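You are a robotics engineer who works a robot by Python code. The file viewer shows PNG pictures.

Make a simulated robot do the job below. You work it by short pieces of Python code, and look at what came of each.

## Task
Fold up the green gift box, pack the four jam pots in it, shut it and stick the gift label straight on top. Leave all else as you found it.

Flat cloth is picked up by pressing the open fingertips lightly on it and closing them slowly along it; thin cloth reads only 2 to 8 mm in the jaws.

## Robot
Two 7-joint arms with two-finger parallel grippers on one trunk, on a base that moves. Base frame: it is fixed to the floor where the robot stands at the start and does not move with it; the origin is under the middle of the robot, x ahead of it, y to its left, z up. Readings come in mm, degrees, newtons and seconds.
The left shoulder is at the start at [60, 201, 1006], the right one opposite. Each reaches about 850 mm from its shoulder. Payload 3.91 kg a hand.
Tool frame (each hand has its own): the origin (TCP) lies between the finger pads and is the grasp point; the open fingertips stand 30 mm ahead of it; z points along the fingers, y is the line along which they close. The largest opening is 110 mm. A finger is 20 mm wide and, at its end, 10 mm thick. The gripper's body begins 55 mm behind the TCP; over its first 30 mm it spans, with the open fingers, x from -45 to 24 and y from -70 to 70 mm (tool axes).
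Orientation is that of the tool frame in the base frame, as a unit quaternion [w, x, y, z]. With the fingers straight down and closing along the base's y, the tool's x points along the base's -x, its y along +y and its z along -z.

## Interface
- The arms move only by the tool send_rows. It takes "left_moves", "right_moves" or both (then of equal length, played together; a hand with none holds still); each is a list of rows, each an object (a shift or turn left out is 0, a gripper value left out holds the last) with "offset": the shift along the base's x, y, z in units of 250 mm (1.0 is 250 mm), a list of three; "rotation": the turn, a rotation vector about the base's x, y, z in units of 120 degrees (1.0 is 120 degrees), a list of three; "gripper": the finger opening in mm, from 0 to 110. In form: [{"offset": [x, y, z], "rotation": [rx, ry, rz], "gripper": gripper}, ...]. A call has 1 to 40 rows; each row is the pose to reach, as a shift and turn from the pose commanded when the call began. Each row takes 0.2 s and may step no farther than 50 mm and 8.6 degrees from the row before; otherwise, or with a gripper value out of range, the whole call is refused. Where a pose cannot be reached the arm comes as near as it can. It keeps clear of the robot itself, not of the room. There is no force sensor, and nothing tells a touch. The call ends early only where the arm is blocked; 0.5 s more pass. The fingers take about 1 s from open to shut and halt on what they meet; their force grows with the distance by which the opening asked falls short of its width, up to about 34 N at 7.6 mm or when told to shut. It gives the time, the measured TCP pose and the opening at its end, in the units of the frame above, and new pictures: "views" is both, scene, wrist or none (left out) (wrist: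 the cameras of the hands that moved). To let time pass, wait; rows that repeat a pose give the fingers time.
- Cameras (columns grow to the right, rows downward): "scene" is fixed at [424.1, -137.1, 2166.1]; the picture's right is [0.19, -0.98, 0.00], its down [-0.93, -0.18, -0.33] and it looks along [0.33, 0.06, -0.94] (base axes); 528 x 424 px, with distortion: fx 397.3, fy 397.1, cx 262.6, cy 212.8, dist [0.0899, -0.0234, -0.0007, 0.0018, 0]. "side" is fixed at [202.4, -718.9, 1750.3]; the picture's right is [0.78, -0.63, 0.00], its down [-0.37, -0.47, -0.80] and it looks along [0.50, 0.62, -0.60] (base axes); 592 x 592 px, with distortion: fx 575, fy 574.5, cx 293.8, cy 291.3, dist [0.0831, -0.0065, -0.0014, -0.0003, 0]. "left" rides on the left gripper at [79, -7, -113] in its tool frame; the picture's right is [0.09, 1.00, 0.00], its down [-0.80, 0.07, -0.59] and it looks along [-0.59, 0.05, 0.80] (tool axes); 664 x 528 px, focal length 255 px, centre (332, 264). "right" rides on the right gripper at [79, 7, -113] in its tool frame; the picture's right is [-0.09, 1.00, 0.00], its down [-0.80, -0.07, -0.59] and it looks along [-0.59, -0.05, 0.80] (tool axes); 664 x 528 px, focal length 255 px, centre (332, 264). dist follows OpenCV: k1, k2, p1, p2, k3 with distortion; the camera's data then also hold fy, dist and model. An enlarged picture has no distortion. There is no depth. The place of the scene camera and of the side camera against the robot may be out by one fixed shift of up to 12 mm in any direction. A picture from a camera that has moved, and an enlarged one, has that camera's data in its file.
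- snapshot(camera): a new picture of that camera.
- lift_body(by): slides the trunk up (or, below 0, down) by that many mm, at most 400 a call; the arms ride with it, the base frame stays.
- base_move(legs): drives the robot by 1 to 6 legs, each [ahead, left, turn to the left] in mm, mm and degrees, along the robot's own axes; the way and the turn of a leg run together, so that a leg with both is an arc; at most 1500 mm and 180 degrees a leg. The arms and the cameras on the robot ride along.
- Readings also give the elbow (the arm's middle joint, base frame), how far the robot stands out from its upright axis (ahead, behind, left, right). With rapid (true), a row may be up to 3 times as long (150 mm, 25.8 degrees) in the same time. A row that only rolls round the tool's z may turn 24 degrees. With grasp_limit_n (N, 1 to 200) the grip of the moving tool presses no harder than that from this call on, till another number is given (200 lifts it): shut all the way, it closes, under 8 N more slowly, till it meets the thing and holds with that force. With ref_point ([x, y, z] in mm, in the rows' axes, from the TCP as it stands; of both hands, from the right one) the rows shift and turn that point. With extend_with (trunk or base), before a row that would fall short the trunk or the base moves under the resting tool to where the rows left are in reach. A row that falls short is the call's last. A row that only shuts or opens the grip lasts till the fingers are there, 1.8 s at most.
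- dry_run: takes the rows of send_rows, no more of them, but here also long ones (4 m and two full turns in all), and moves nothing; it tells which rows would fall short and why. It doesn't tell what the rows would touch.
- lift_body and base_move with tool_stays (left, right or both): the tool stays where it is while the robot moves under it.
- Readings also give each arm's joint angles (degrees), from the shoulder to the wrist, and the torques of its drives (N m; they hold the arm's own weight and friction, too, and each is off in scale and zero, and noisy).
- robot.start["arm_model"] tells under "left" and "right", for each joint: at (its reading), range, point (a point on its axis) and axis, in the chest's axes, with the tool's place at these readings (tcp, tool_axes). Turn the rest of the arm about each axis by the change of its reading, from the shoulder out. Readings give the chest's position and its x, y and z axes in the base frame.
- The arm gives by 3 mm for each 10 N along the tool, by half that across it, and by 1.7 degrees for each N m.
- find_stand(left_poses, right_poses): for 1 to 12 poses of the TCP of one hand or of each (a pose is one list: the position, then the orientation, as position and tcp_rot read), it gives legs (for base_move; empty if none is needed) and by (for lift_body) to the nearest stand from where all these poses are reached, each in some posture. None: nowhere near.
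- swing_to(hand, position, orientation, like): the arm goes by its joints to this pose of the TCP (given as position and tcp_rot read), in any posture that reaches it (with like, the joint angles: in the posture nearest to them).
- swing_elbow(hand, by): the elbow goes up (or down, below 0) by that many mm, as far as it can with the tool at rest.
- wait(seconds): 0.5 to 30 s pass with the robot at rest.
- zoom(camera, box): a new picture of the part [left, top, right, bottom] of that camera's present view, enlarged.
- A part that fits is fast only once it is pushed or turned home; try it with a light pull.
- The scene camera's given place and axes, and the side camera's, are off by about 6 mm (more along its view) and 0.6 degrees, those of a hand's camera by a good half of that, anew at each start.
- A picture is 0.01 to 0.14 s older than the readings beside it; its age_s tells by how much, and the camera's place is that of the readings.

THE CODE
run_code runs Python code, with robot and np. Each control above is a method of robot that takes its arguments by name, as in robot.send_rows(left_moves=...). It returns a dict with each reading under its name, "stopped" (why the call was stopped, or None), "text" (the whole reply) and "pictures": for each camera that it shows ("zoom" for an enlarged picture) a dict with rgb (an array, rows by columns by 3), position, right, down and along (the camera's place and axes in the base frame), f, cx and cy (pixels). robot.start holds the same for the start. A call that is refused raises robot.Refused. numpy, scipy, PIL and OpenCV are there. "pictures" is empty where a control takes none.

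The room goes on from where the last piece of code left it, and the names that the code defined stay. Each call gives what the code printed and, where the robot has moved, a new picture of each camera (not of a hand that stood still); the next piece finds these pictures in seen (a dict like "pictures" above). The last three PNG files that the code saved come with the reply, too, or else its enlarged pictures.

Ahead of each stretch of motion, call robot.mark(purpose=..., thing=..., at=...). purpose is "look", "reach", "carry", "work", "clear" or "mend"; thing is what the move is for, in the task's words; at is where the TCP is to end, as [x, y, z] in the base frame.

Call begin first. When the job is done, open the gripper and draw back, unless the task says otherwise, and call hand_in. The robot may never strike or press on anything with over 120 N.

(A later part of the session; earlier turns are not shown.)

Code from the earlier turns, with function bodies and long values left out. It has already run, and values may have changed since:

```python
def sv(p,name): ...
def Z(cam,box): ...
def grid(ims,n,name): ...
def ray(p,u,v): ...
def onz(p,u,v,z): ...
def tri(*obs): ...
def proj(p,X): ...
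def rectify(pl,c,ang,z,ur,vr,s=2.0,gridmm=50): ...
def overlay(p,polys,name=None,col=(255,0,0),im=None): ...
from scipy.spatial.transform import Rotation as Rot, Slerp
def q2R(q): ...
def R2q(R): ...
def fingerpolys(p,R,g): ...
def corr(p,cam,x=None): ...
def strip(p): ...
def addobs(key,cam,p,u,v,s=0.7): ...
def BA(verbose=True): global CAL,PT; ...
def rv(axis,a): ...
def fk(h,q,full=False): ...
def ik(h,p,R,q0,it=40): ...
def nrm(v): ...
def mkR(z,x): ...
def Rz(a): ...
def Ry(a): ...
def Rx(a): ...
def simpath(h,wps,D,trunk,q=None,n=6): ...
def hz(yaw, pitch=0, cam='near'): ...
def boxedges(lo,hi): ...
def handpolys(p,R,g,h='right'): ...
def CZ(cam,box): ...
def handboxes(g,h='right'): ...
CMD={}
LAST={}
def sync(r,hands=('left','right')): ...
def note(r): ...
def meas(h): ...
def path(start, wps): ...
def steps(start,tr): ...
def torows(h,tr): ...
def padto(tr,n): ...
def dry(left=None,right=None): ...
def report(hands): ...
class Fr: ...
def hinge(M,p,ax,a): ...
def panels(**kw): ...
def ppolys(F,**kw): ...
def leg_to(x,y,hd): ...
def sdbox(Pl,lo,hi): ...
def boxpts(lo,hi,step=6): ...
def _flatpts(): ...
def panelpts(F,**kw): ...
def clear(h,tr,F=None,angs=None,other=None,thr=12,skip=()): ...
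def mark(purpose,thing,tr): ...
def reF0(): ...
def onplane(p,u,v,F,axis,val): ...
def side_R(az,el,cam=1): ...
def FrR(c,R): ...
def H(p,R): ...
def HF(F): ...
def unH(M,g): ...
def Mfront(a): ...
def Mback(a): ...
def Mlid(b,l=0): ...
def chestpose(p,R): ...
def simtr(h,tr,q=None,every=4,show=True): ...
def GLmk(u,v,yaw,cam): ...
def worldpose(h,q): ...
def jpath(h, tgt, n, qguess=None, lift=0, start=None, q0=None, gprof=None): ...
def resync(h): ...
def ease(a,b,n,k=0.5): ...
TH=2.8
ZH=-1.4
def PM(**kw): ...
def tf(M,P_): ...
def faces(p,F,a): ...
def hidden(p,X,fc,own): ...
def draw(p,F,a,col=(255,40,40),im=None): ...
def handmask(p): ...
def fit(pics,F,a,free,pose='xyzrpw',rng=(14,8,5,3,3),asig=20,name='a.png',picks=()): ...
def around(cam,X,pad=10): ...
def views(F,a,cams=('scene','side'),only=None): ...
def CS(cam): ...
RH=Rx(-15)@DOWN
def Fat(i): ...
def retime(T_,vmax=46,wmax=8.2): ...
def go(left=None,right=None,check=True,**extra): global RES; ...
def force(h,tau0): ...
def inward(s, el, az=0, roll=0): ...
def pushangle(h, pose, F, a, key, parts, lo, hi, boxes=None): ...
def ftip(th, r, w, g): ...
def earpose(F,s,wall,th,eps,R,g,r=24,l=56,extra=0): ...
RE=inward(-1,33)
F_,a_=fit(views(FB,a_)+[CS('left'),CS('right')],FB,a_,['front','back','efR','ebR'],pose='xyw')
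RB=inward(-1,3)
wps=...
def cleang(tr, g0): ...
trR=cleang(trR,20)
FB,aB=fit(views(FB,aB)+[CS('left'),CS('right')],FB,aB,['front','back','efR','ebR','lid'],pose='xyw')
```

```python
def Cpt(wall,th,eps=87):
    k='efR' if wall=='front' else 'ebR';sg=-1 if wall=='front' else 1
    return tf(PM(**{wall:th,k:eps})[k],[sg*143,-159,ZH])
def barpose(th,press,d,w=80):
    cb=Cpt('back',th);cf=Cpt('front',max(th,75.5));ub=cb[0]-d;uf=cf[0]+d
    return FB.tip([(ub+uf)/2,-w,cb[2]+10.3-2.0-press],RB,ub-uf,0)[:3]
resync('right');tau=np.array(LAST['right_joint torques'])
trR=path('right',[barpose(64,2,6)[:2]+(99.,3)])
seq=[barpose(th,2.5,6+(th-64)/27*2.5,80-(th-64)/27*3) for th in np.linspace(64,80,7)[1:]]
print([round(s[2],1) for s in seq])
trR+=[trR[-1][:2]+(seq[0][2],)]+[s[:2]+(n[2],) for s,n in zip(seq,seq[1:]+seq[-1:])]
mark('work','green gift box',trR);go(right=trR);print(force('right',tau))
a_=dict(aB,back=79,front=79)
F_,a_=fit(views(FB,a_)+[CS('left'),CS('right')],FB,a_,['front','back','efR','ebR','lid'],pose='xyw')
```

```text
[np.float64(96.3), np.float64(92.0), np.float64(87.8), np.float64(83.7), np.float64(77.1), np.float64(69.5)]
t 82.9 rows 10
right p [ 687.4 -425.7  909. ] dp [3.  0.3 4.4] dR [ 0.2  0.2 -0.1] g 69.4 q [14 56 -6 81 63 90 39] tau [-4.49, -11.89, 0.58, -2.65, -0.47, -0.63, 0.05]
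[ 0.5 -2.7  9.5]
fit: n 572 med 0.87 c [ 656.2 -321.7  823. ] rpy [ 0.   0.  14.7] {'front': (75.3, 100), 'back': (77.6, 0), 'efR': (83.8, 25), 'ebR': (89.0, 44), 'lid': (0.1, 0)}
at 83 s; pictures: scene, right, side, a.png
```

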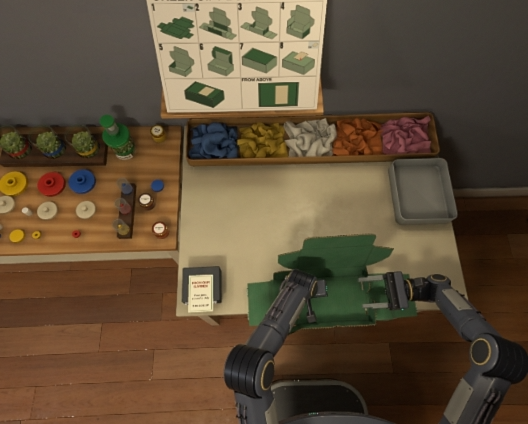

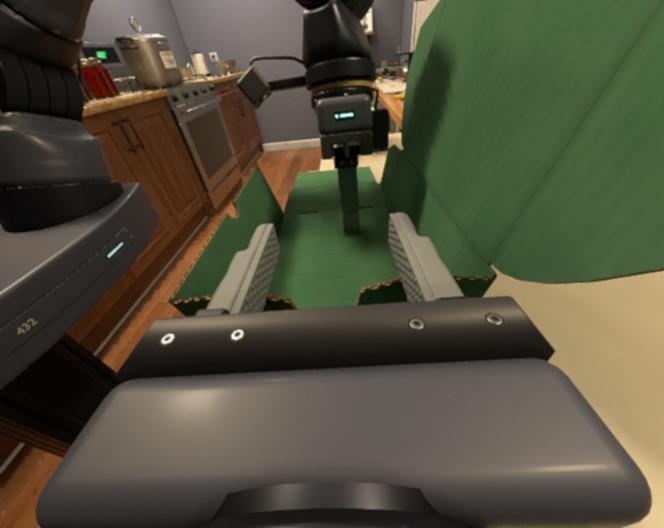

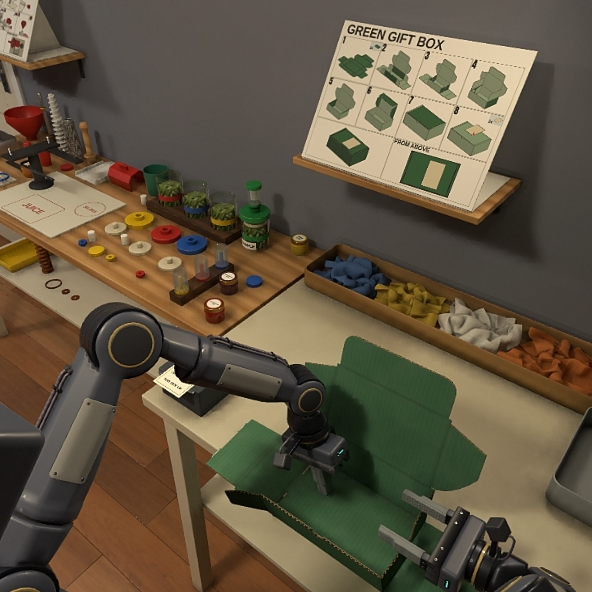

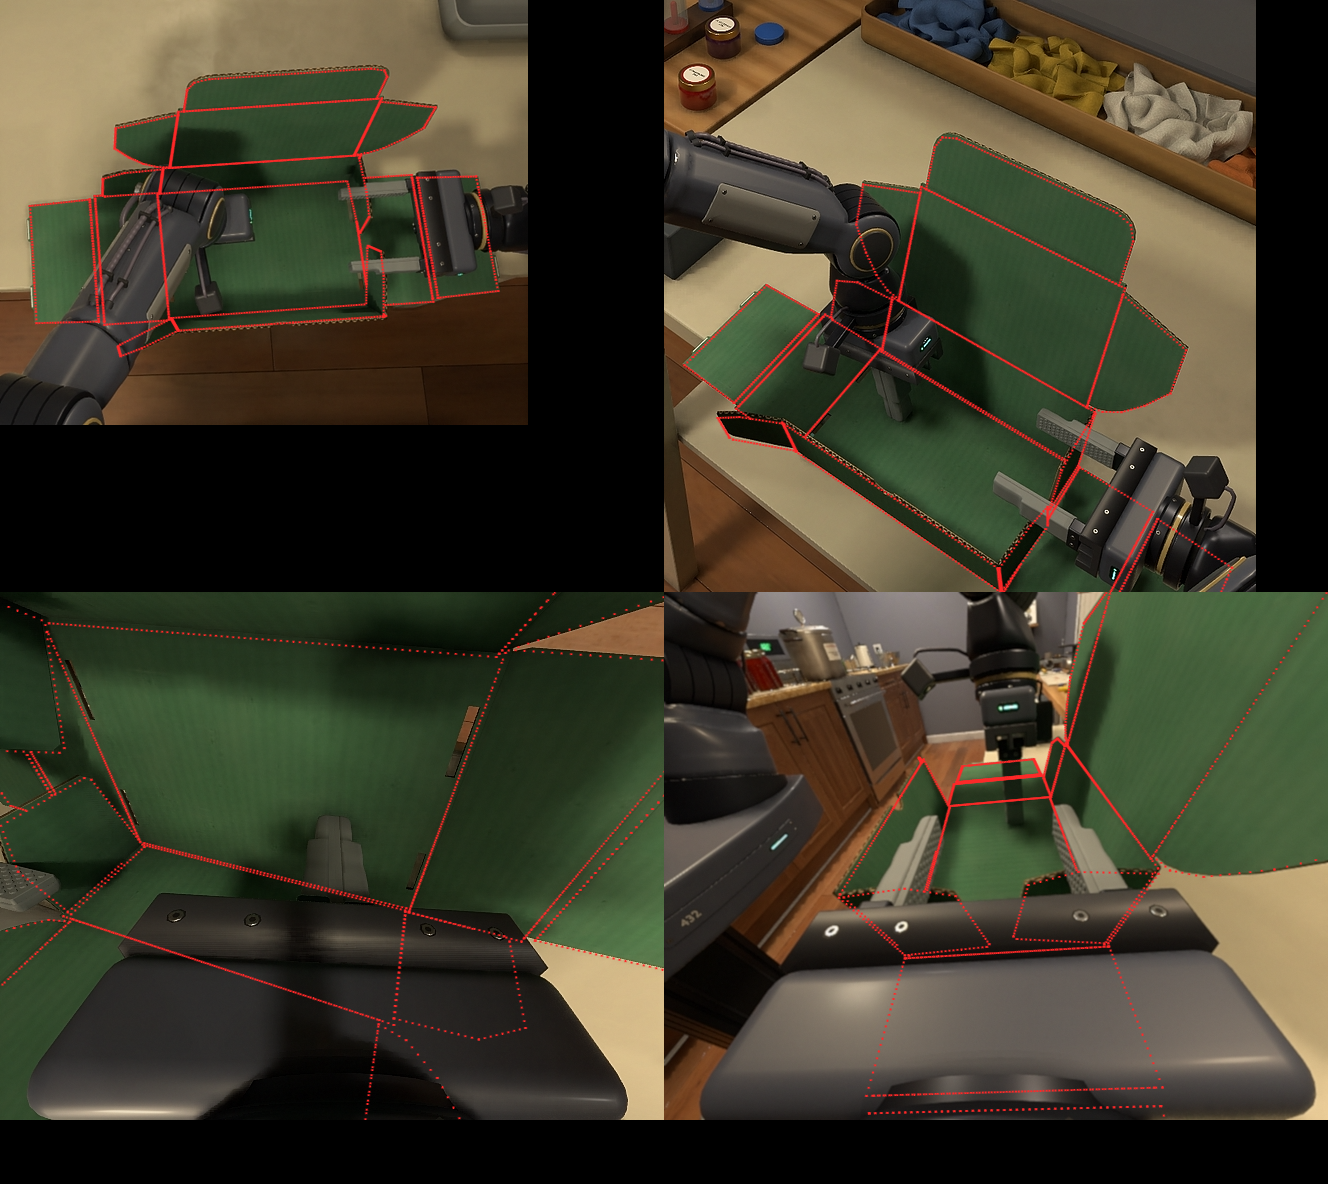

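```python
CMD['right']=(CMD['right'][0]+[3,0.3,2.5],)+CMD['right'][1:]
seq=[barpose(th,pr,d,77-(th-80)/11*2) for th,pr,d in((80,3.0,6.5),(82,3.0,6.5),(84,3,6.7),(86,3,7),(88,3,7.2),(90,3.2,7.5),(91.5,3.8,7.8))]
print([round(s[2],1) for s in seq])
trR=[seq[0][:2]+(69.5,),seq[0][:2]+(seq[1][2],)]+[s[:2]+(n[2],) for s,n in zip(seq[1:],seq[2:]+seq[-1:])]
go(right=trR);print(force('right',tau))
a_=dict(a_,back=89,front=88,efR=88,ebR=90)
F_,a_=fit(views(FB,a_)+[CS('left'),CS('right')],FB,a_,['front','back','efR','ebR','lid'],pose='xyw')
```

```text
[np.float64(71.4), np.float64(66.2), np.float64(60.6), np.float64(55.0), np.float64(49.6), np.float64(44.1), np.float64(39.9)]
t 84.6 rows 8
right p [ 684.7 -422.7  903.5] dp [1.2 0.1 8. ] dR [-0.1  0.2  0.1] g 38.8 q [14 56 -6 82 63 89 39] tau [-2.53, -7.87, -1.61, -0.52, -2.14, -1.53, -0.16]
[ 4.5 -0.7 18.3]
fit: n 467 med 0.83 c [ 655.9 -321.5  823. ] rpy [ 0.   0.  14.7] {'front': (86.1, 66), 'back': (87.6, 0), 'efR': (87.8, 29), 'ebR': (92.4, 35), 'lid': (1.7, 0)}
at 85 s; pictures: scene, right, side, a.png
```

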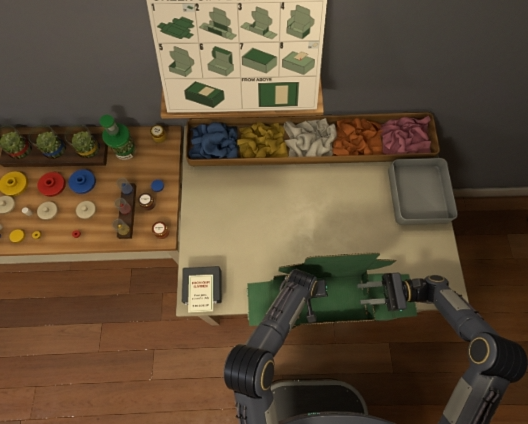

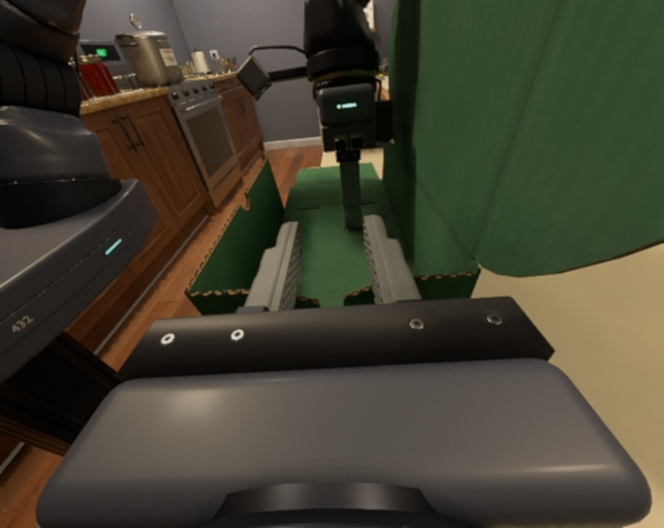

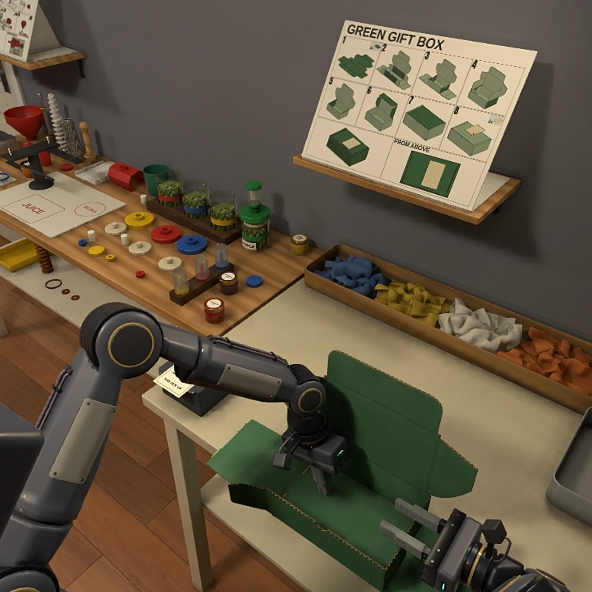

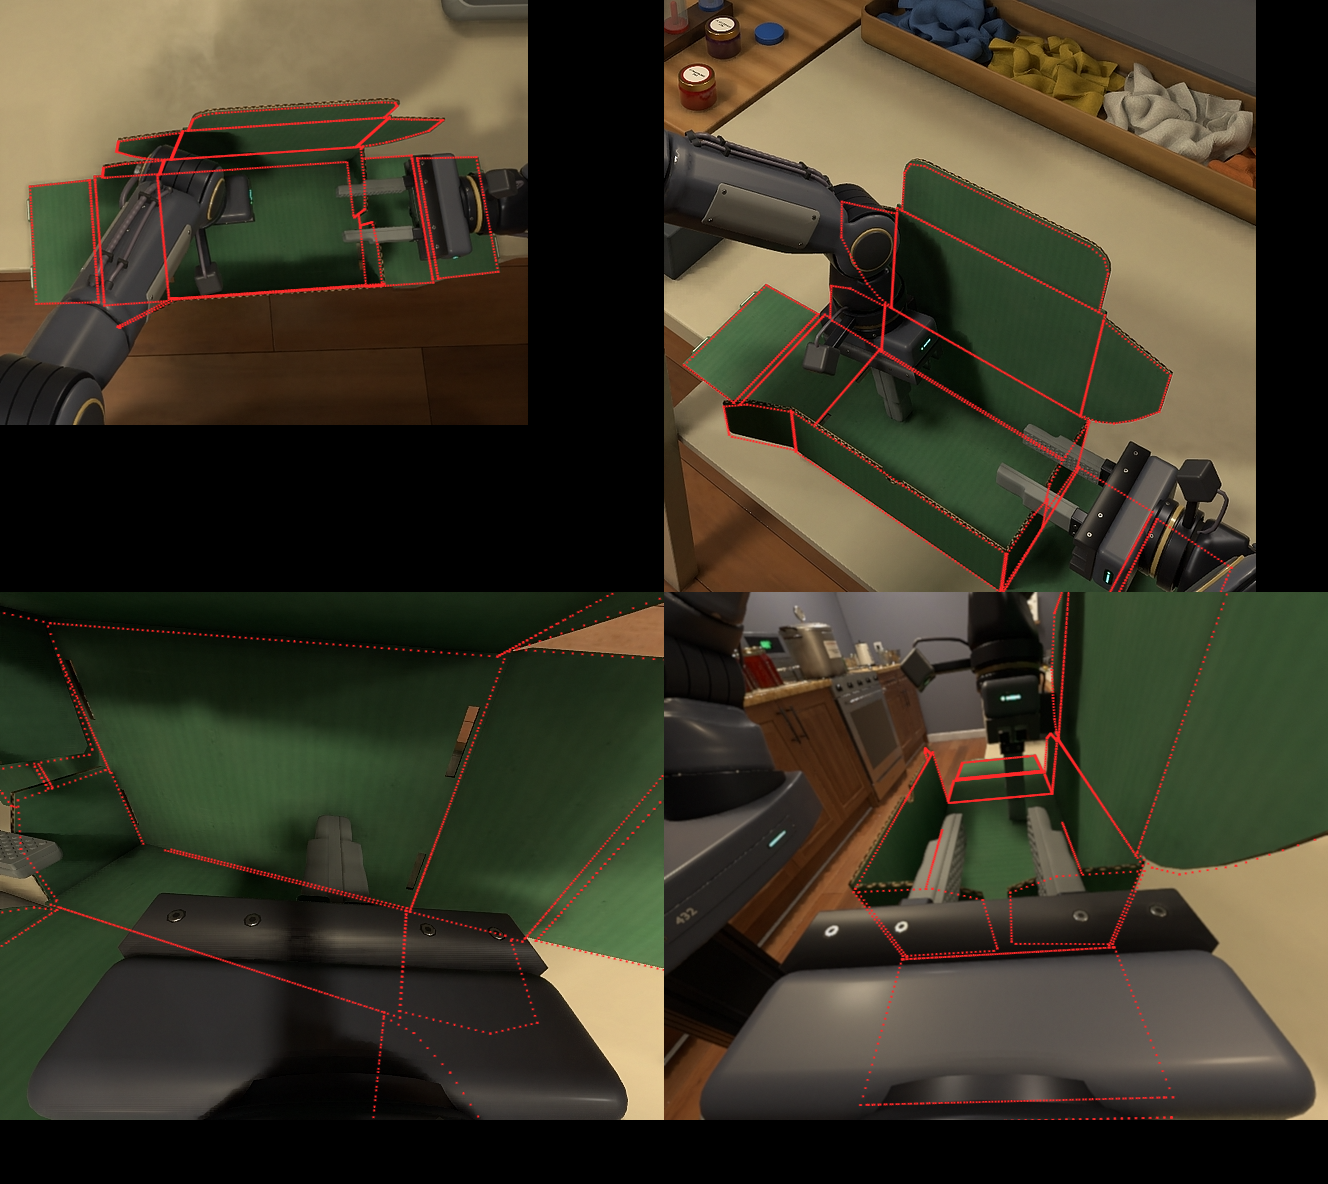

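```python
k=CZ('left',[0,110,170,330]);k2=CZ('right',[230,220,450,330]);k3=CZ('side',[370,480,460,592]);k4=CZ('scene',[345,262,405,330])
grid([k['rgb'],k2['rgb'],k3['rgb'],k4['rgb']],2,'a.png')
p,R,g=meas('right');print(FB.l(p),g)
```

```text
[   1.2 -105.1   80.5] 38.8
at 85 s; pictures: a.png
```

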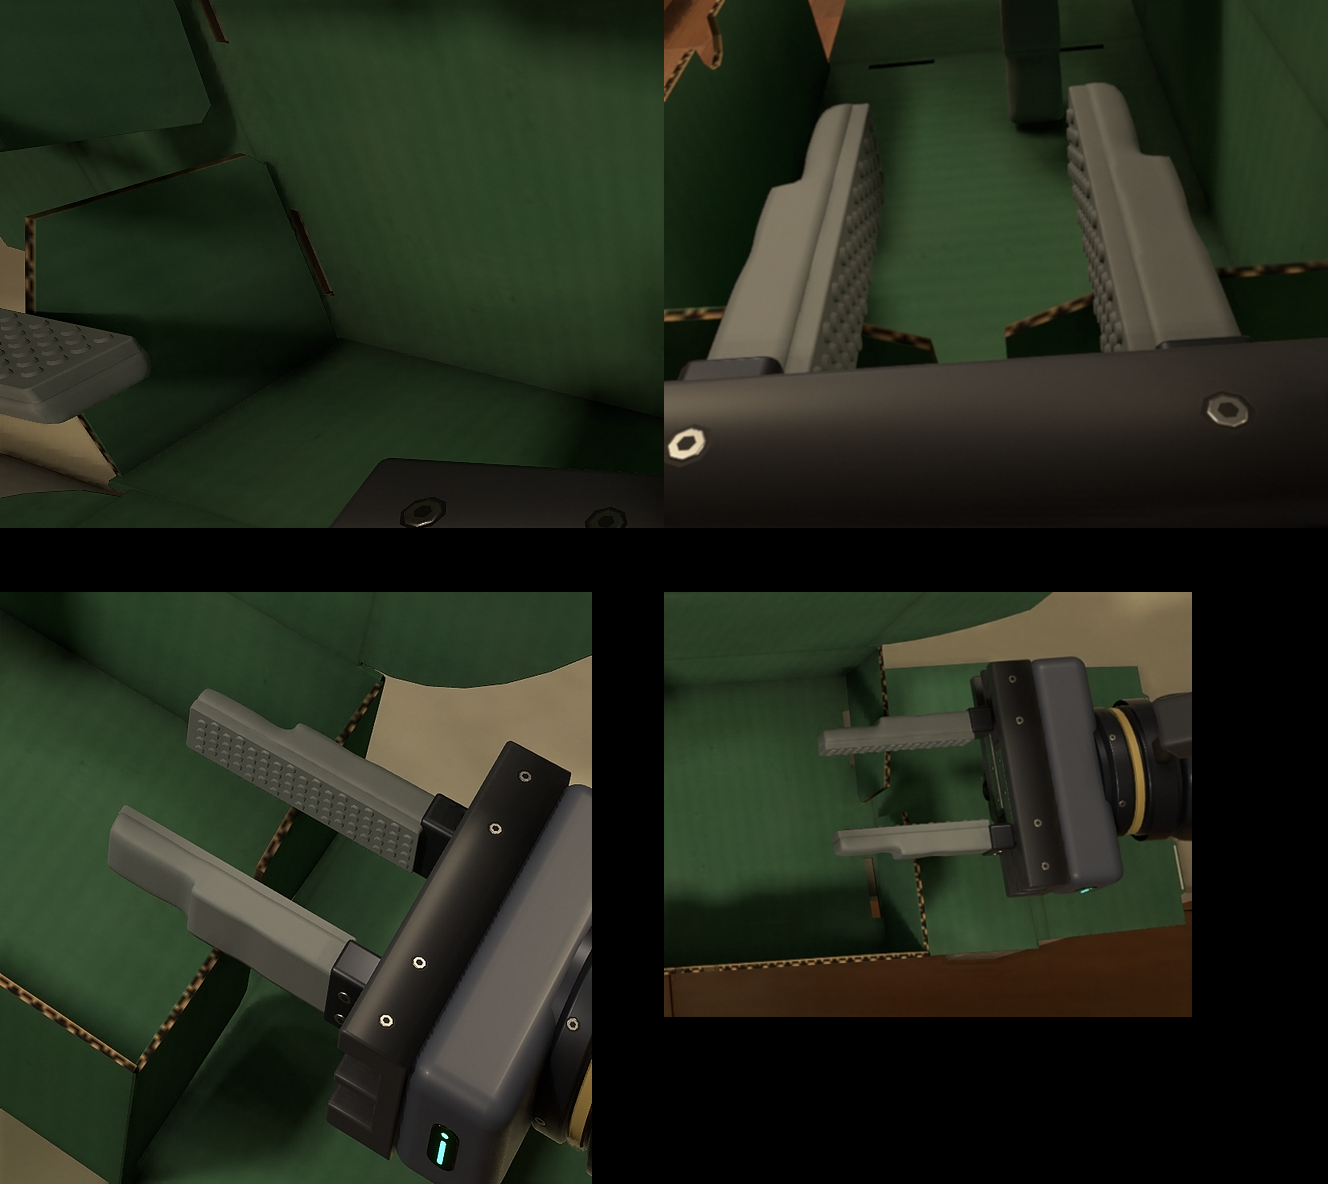

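```python
p,R,g=CMD['right']
trR=path('right',[(p+FB.R@[-1.5,10,-1.5],R,g,3),(p+FB.R@[-1.5,13,-6.5],R,g,3)])
go(right=trR);print(force('right',tau),FB.l(meas('right')[0]))
a_=dict(a_,back=90,front=90,efR=104,ebR=106,lid=0)
F_,a_=fit(views(FB,a_)+[CS('left'),CS('right')],FB,a_,['front','back','efR','ebR','lid','efL'],pose='xyw')
```

```text
t 86.0 rows 6
right p [ 682.5 -412.4  899.4] dp [ 3.7 -1.8 10.4] dR [ 0.1  0.  -0.1] g 37.7 q [14 57 -5 82 64 87 38] tau [-2.35, -1.61, -3.48, 3.22, -4.67, -2.71, -0.3]
[11.7 -2.6 30.1] [  1.6 -94.5  76.4]
fit: n 454 med 0.80 c [ 655.9 -321.5  823. ] rpy [ 0.   0.  14.7] {'front': (88.1, 67), 'back': (90.9, 0), 'efR': (102.8, 14), 'ebR': (107.2, 38), 'lid': (1.2, 0), 'efL': (-15.7, 29)}
at 86 s; pictures: scene, right, side, a.png
```

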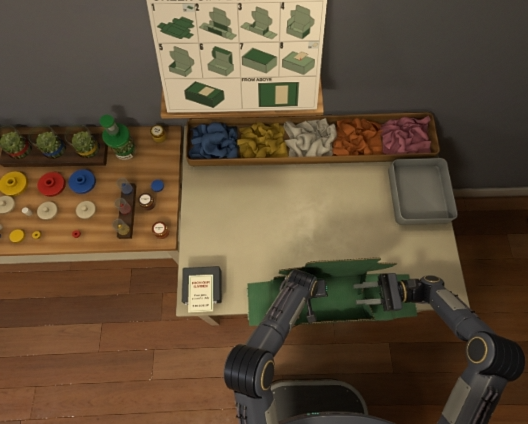

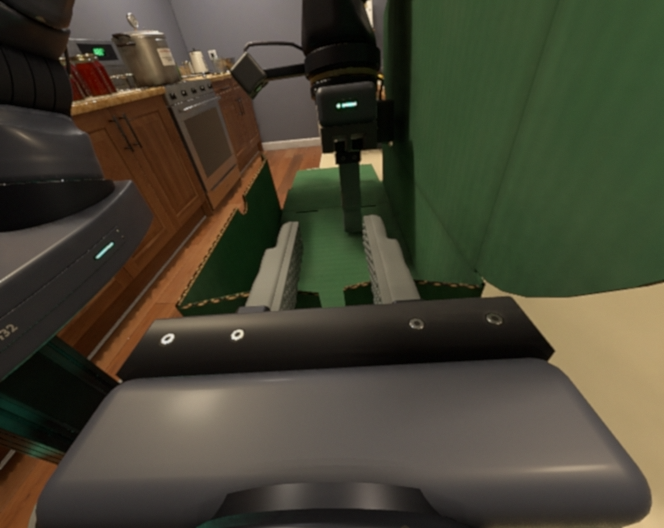

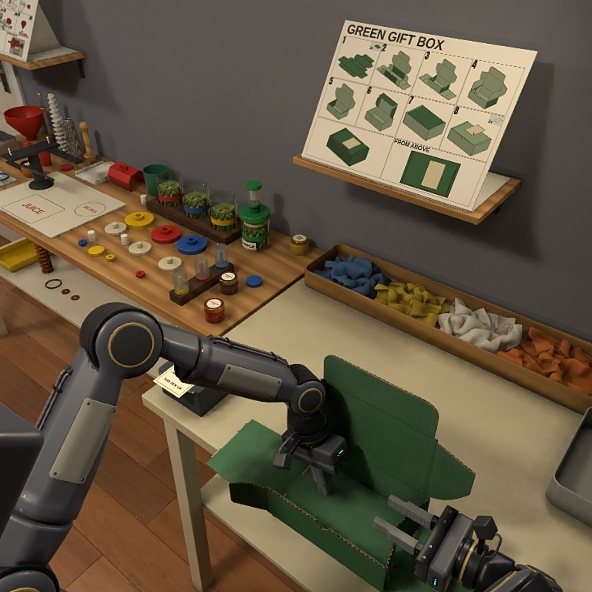

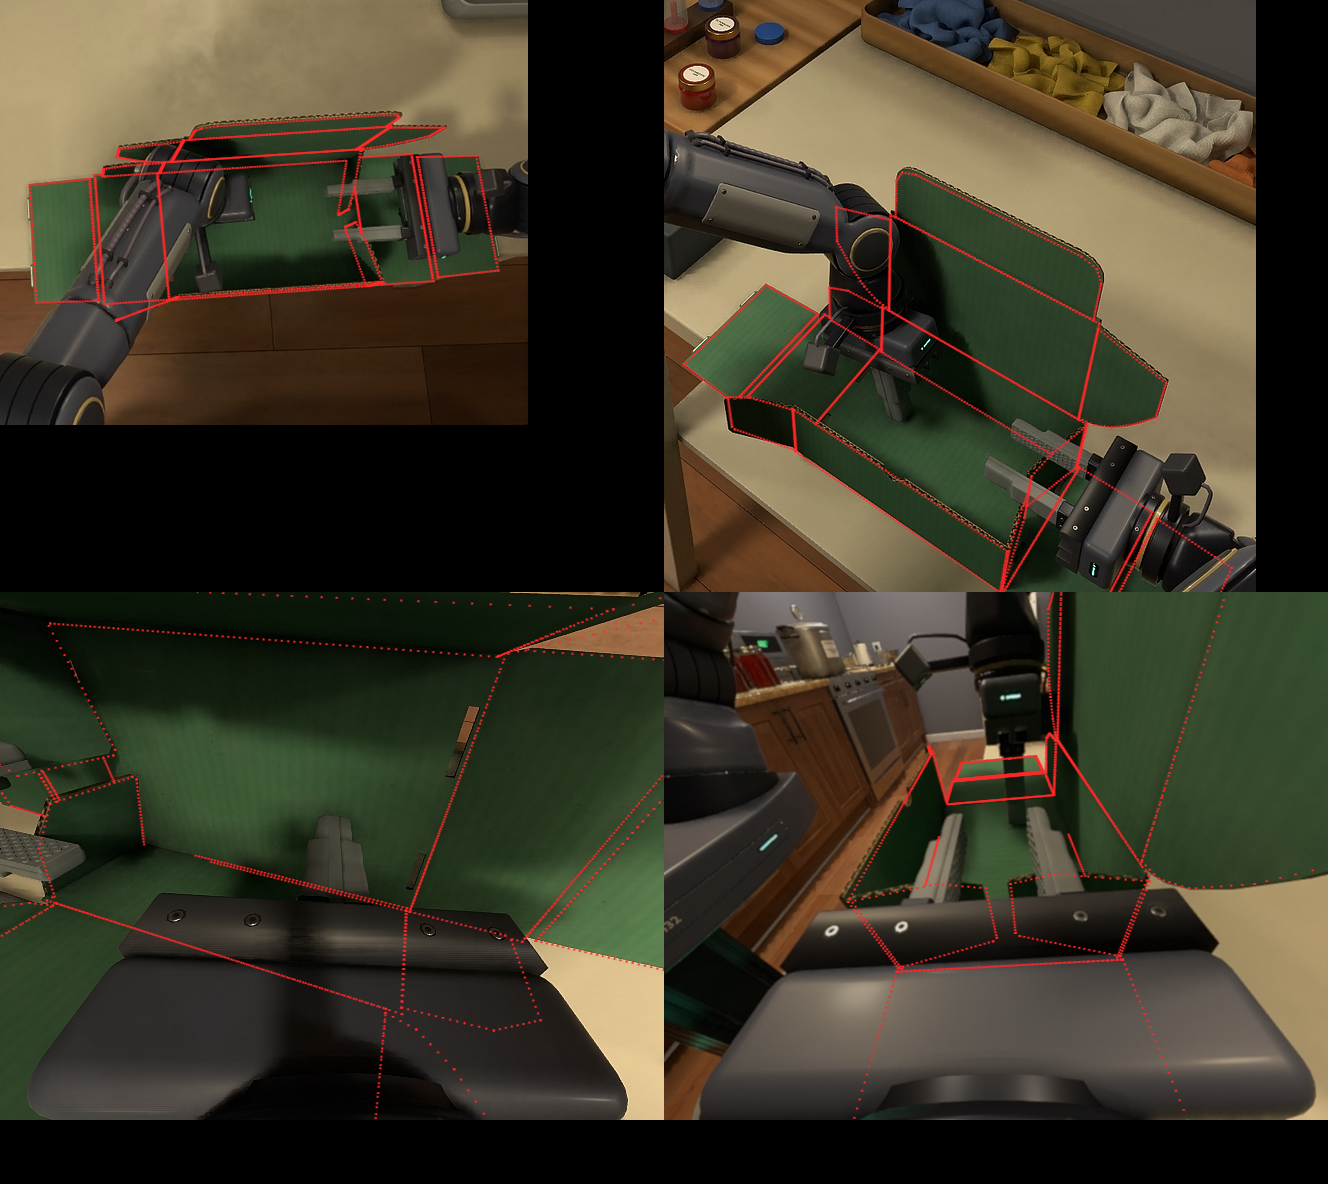

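```python
FB=F_;aB=dict(front=89,back=90.5,efR=103,ebR=107,efL=-18)
def earpose2(F,s,wall,th,eps,R,r=24,l=52,extra=0):
    n='L' if s>0 else 'R';k=('ef' if wall=='front' else 'eb')+n;sg=-1 if wall=='front' else 1
    M=PM(**{wall:th,k:eps})[k];X=tf(M,[sg*(74+r),s*(114.5+l),-TH-extra]);c=M[:3,2]@R[:,1]
    return F.tip(X,R,0.,0,[10,9*np.clip(c/0.35,-1,1),30])[:3]
RLb=inward(1,30,az=25);print(RLb[:,2])
sl=Slerp([0,1],Rot.from_matrix([RH,RLb]))
wps=[FB.tip([14,58,45],RH,0.,3),FB.tip([15,95,110],sl(0.4).as_matrix(),0.,5),FB.tip([55,138,138],sl(0.9).as_matrix(),0.,6),FB.tip([102,145,135],RLb,0.,4),FB.tip([100,190,85],RLb,0.,3),FB.tip([100,196,35],RLb,0.,3)]
trL=path('left',wps);print(steps('left',trL))
clear('left',trL,FB,aB,other=('right',[CMD['right']]),thr=12)
print([pushangle('left',t,FB,{**aB},'flL',['flL'],-60,0) for t in trL[10:]])
wps2=[earpose2(FB,1,'back',90.5,e,RLb,extra=x)+(n,) for e,x,n in((0,6,2),(35,0,3),(70,0,3),(105,0,3),(138,0,3),(166,0,4))]
tr2=path(trL[-1],wps2)
print([pushangle('left',t,FB,aB,'ebL',['ebL'],-25,180) for t in tr2]);clear('left',tr2,FB,aB,other=('right',[CMD['right']]),thr=14,skip=('ebL',))
simtr('left',trL+tr2,every=6);dry(left=trL+tr2)
```

```text
[ 0.4 -0.8 -0.5]
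(np.float64(27.8), np.float64(12.3))
left near: midA-flL -7@16, tipA-flL -5@15, body-flL -5@8, midB-flL -5@15, tipB-flL -2@14, body-lid 4@6, tipA-floor 5@0, wrist-tuck 5@4, block-flL 6@5, flange-disp 7@23, tipA-table 7@0, tipB-floor 8@0, block-lid 8@0, wrist-flL 8@0, wrist-lid 8@0, tipB-table 10@0, body-tuck 10@5, flange-tuck 10@4, flange-lid 11@4
[None, None, None, None, np.float64(0.0), np.float64(0.0), np.float64(0.0), np.float64(0.0), np.float64(-6.0), None, None, None, None, None]
[np.float64(-9.0), np.float64(6.0), np.float64(16.5), np.float64(27.0), np.float64(34.5), np.float64(46.5), np.float64(57.0), np.float64(67.5), np.float64(79.5), np.float64(93.0), np.float64(105.0), np.float64(115.5), np.float64(129.0), np.float64(135.0), np.float64(144.0), np.float64(153.0), np.float64(160.5), np.float64(165.0)]
left near: wrist-disp -0@4, flange-disp 2@1, tipA-floor 5@10, tipB-oL 5@10, tipA-oL 5@8, tipB-floor 5@10, tipA-table 8@10, tipB-table 8@10, tipB-rL 12@3, body-efL 13@13, tipB-back 13@17, tipA-rL 14@1
  left 0 [ -9  49   8  85 -14  49  26] err 0
  left 6 [ 0 37 10 85  7 58 39] err 0
  left 12 [16 32 10 93 40 50 62] err 0
  left 18 [18 37  9 87 47 47 71] err 0
  left 24 [26 48 11 87 51 44 56] err 0
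  left 30 [ 30  45  17 103  58  35  44] err 0
  left 36 [ 28  48  25 107  66  23  38] err 0
  left 41 [ 23  50  23 102  65  23  42] err 0
left 42 rows, max step (np.float64(27.8), np.float64(12.3))
every row is in reach
at 86 s; pictures: scene, side
```

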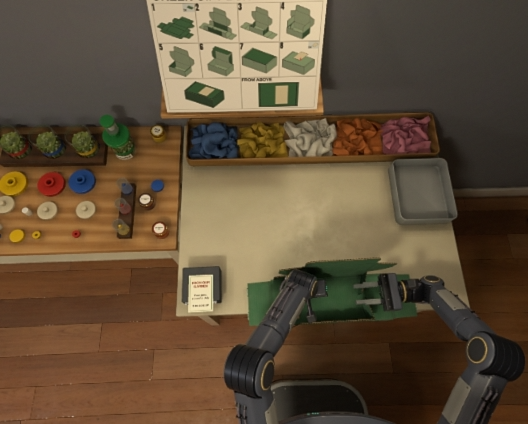

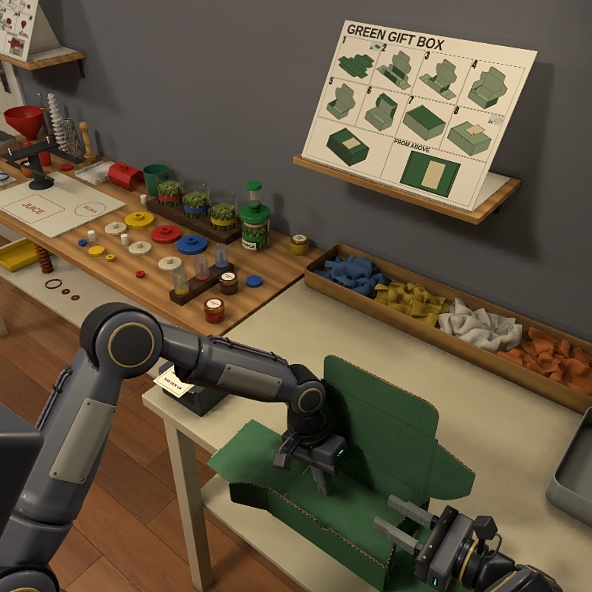

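```python
RLb=inward(1,39,az=25);sl=Slerp([0,1],Rot.from_matrix([RH,RLb]))
wps=[FB.tip([12,58,45],RH,0.,3),FB.tip([4,95,112],sl(0.45).as_matrix(),0.,6),FB.tip([48,142,135],sl(0.95).as_matrix(),0.,7),FB.tip([98,146,128],RLb,0.,4),FB.tip([98,186,85],RLb,0.,3),FB.tip([99,196,38],RLb,0.,3)]
trL=path('left',wps);print(steps('left',trL))
clear('left',trL,FB,aB,other=('right',[CMD['right']]),thr=12)
wps2=[earpose2(FB,1,'back',90.5,e,RLb,r=26,extra=x)+(n,) for e,x,n in((0,6,2),(35,0,3),(70,0,3),(105,0,3),(138,0,3),(168,0,4))]
tr2=path(trL[-1],wps2)
print([pushangle('left',t,FB,aB,'ebL',['ebL'],-25,180) for t in tr2]);clear('left',tr2,FB,aB,other=('right',[CMD['right']]),thr=14,skip=('ebL',))
```

```text
(np.float64(23.6), np.float64(11.5))
left near: midB-flL -7@17, midA-flL -7@18, tipB-flL -3@17, tipA-flL -3@17, body-flL 4@10, tipA-floor 5@0, tipA-table 8@0, tipB-floor 8@0, wrist-tuck 8@0, block-lid 8@0, block-flL 8@0, wrist-flL 8@0, wrist-lid 8@0, tipB-table 10@0
[np.float64(-7.5), np.float64(6.0), np.float64(16.5), np.float64(27.0), np.float64(36.0), np.float64(46.5), np.float64(57.0), np.float64(67.5), np.float64(78.0), np.float64(93.0), np.float64(102.0), np.float64(114.0), np.float64(126.0), np.float64(135.0), np.float64(142.5), np.float64(151.5), np.float64(160.5), np.float64(166.5)]
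left near: body-flL -1@17, tipB-oL 9@10, tipA-oL 9@9, tipA-floor 9@10, tipB-floor 9@10, tipB-back 11@17, tipA-table 11@10, tipB-table 11@10, cam-flL 12@17, cam-lid 13@17, midB-back 14@17
at 86 s; pictures: none, as the robot has not moved
```

```python
p,R,g=CMD['right'];trR=path('right',[(p+FB.R@[2.2,0,0],R,g,2)])
mark('reach','green gift box',trL);go(left=trL,right=trR);print(force('right',tau))
a_=dict(aB,flL=-8,lid=-3)
FB,aB=fit(views(FB,a_)+[CS('left'),CS('right')],FB,a_,['front','back','efR','ebR','lid','flL','efL','ebL'],pose='xyw')
```

```text
t 92.7 rows 28
left p [686.6 -90.2 878.7] dp [-0.4 -1.4 -1.2] dR [ 0.  -0.2  0.1] g 0.0 q [19 43  5 86 42 44 68] tau [-7.73, -10.2, 2.31, -4.47, 0.61, 0.09, 0.0]
right p [ 682.3 -408.1  898.6] dp [1.4 2.  9.6] dR [ 0.2 -0.2 -0.1] g 37.7 q [13 57 -5 82 64 87 38] tau [-0.98, -3.85, -4.52, 2.1, -3.98, -3.01, -0.06]
[ 8.5  1.2 27.9]
fit: n 539 med 0.61 c [ 656.8 -321.1  823. ] rpy [ 0.   0.  14.4] {'front': (89.4, 63), 'back': (91.2, 0), 'efR': (106.4, 13), 'ebR': (112.6, 26), 'lid': (-0.6, 0), 'flL': (-5.1, 53), 'efL': (-20.7, 48), 'ebL': (0.9, 40)}
at 93 s; pictures: scene, right, left, side, a.png
```

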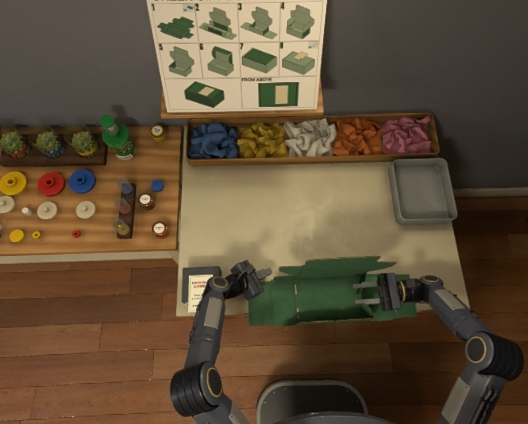

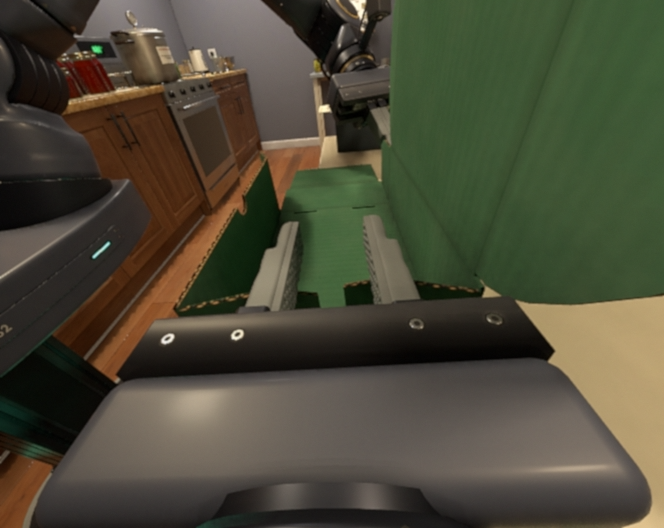

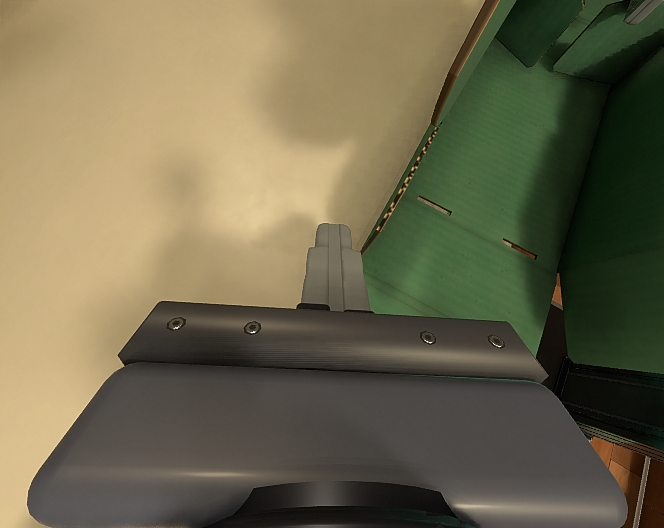

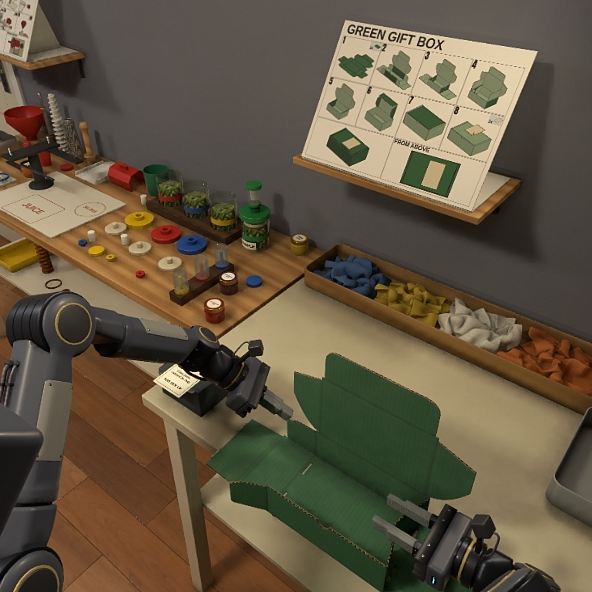

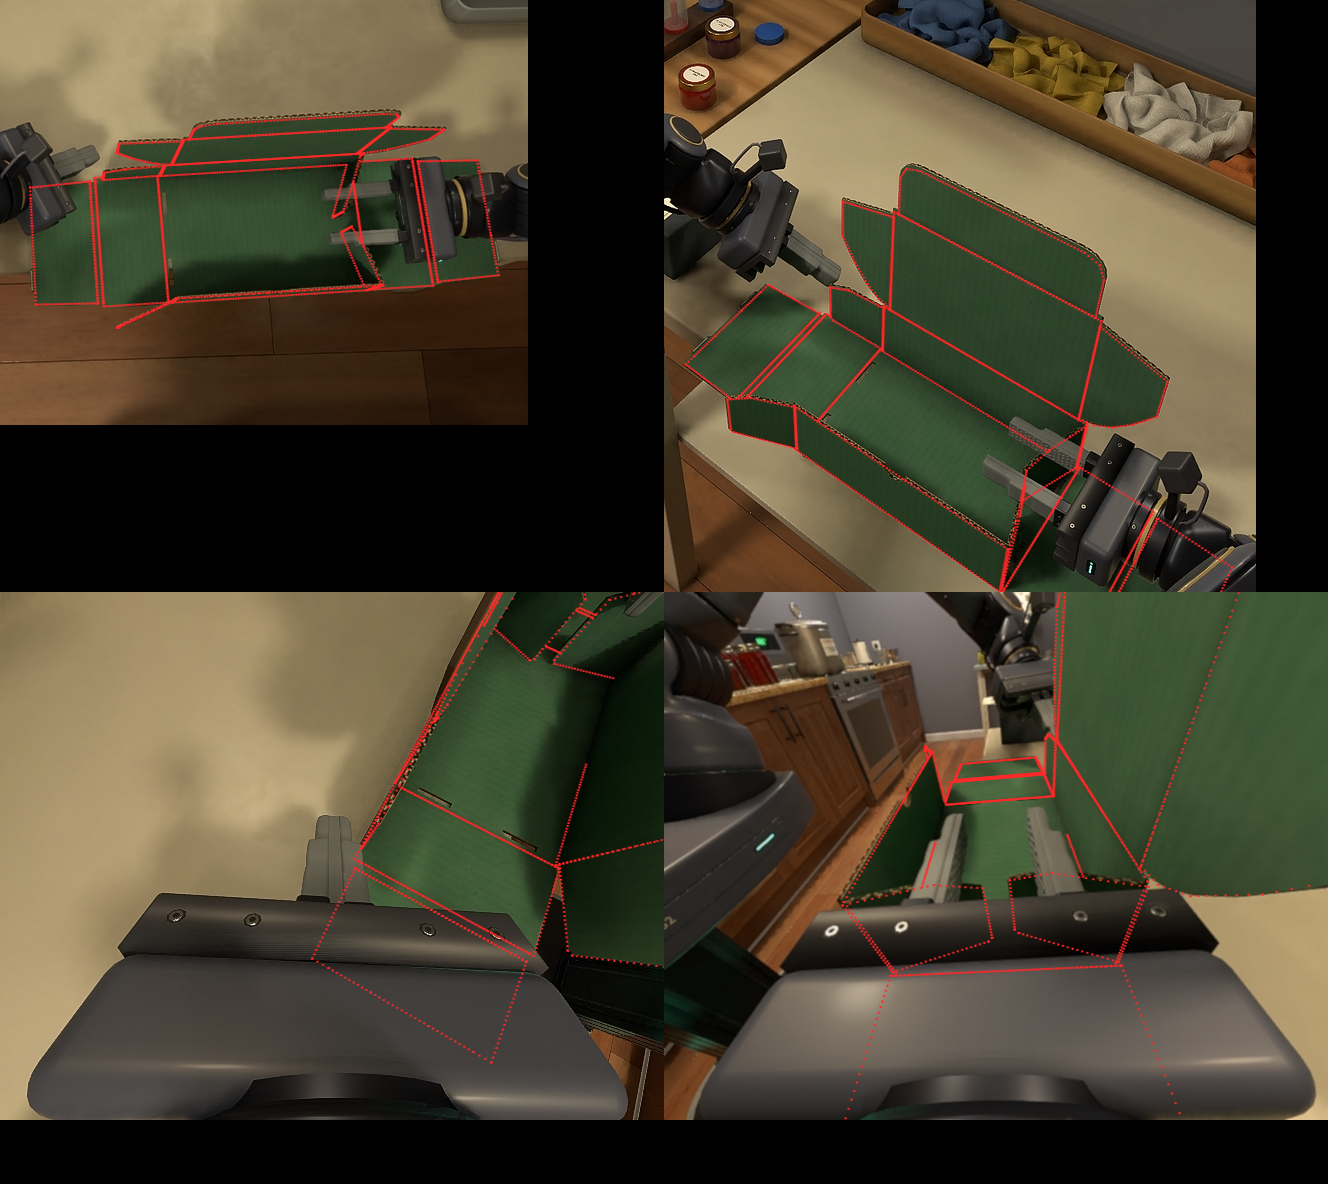

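```python
RLb2=inward(1,32,az=25)
wps2=[earpose2(FB,1,'back',91,e,R_,r=r_,extra=x)+(n,) for e,x,n,R_,r_ in((0,6,2,RLb,27),(35,0,3,RLb,26),(70,0,3,RLb,26),(105,0,3,inward(1,36,az=25),26),(138,0,3,RLb2,26),(168,0,4,RLb2,26))]
trL=path('left',wps2);clear('left',trL,FB,aB,other=('right',[CMD['right']]),thr=10,skip=('ebL',))
mark('work','green gift box',trL);go(left=trL)
a_=dict(aB,ebL=166)
F_,a_=fit(views(FB,a_)+[CS('left'),CS('right')],FB,a_,['front','back','lid','flL','ebL'],pose='xyw')
```

```text
left near: tipB-floor 7@13, tipA-floor 7@13, tipB-oL 8@10, tipA-oL 8@9, body-flL 10@17, tipA-table 10@13, tipB-table 10@13
t 97.3 rows 18
left p [ 672.4 -224.   855.4] dp [-1.5  1.9  0.6] dR [ 0.1 -0.1  0.2] g 0.0 q [ 23  49  24 102  58  21  49] tau [-6.58, -9.6, 3.12, -3.78, 0.33, 0.25, 0.07]
fit: n 466 med 0.76 c [ 658.  -329.8  823. ] rpy [ 0.  0. 13.] {'front': (91.5, 97), 'back': (91.2, 0), 'lid': (-1.6, 0), 'flL': (-4.9, 47), 'ebL': (161.5, 42)}
at 97 s; pictures: scene, right, left, side, a.png
```

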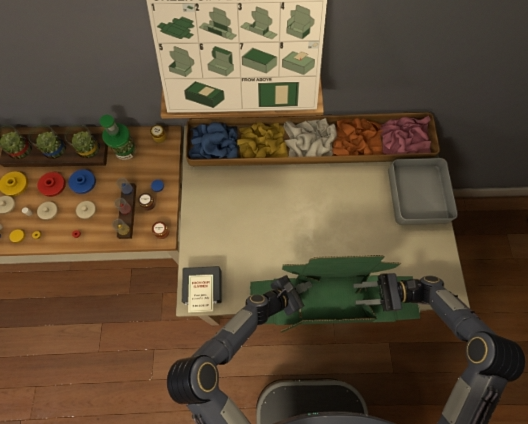

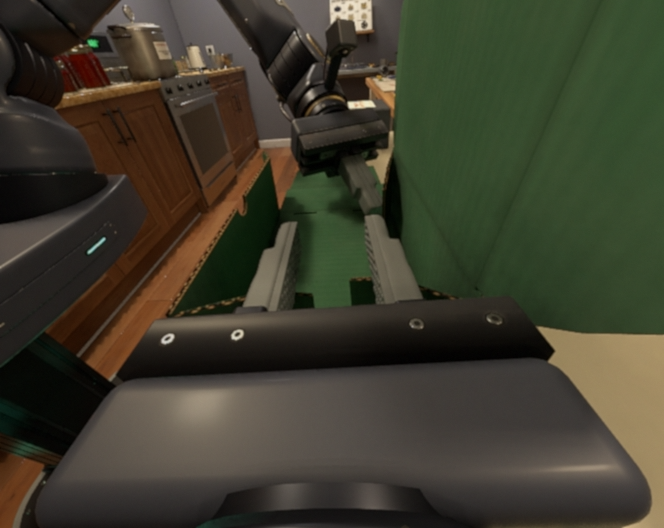

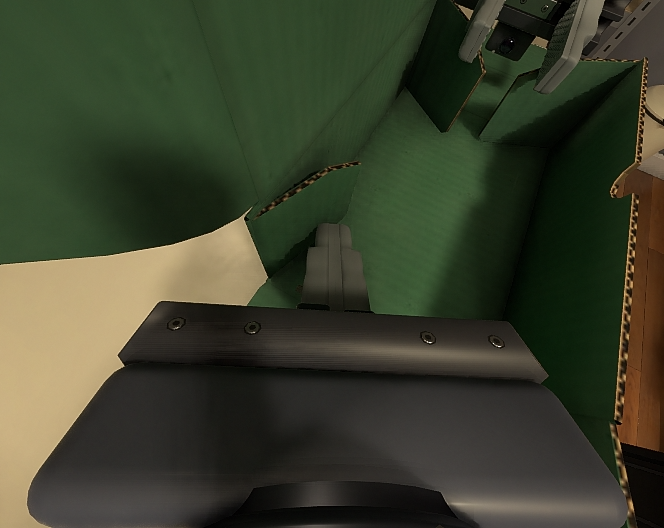

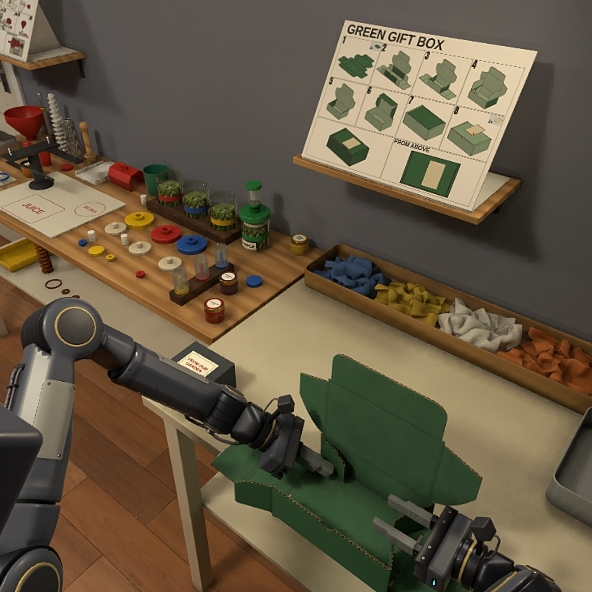

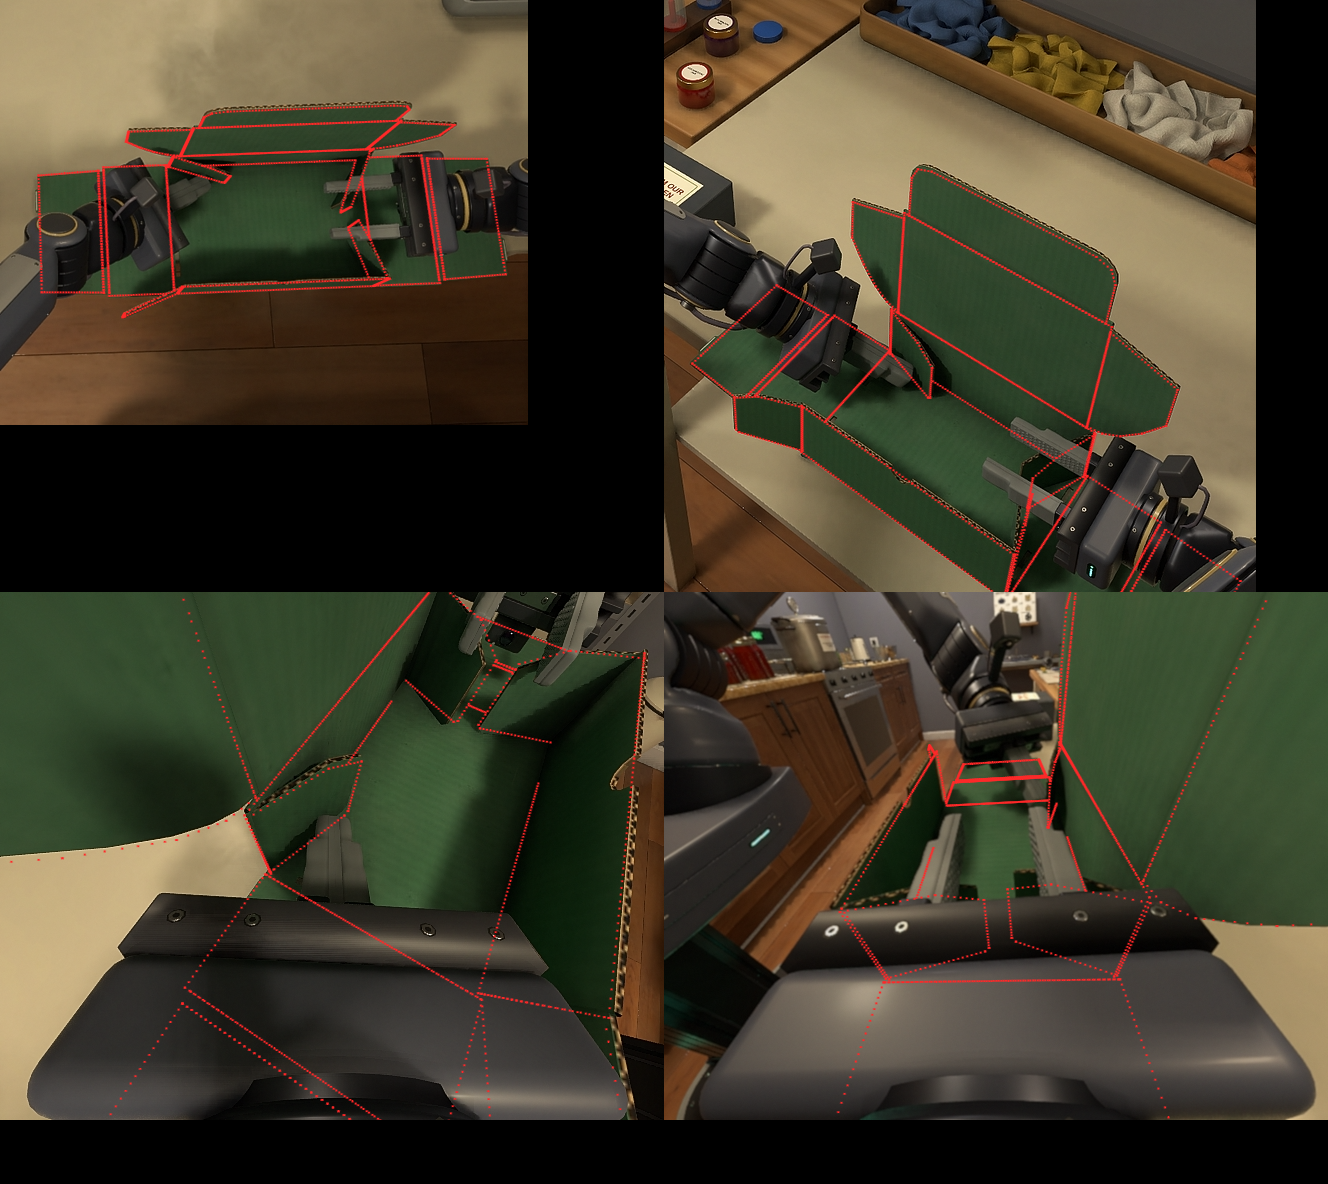

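```python
a_=dict(a_,efR=118,ebR=122)
FB,aB=fit(views(F_,a_)+[CS('left'),CS('right')],F_,a_,['front','back','lid','flL','ebL','efR','ebR','efL'],pose='xyw',name=None)
report(['right']);print(force('right',tau),FB.l(meas('right')[0]))
k=CZ('left',[400,0,664,200]);k2=CZ('scene',[340,262,410,330])
grid([k['rgb'],k2['rgb']],2,'a.png')
```

```text
fit: n 483 med 0.63 c [ 658.1 -330.   823. ] rpy [ 0.  0. 13.] {'front': (91.6, 97), 'back': (91.5, 0), 'lid': (-2.0, 0), 'flL': (-5.0, 47), 'ebL': (161.7, 41), 'efR': (113.9, 14), 'ebR': (124.4, 31), 'efL': (-20.1, 31)}
right p [ 680.7 -409.5  899.3] dp [-0.2  0.6 10.3] dR [ 0.3 -1.3 -0.3] g 39.8 q [14 57 -5 82 64 87 36] tau [-2.26, -3.39, -3.16, 1.26, -3.21, -2.99, 0.55]
[ 6.1 -3.4 27.6] [  4.1 -82.6  76.3]
at 97 s; pictures: a.png
```

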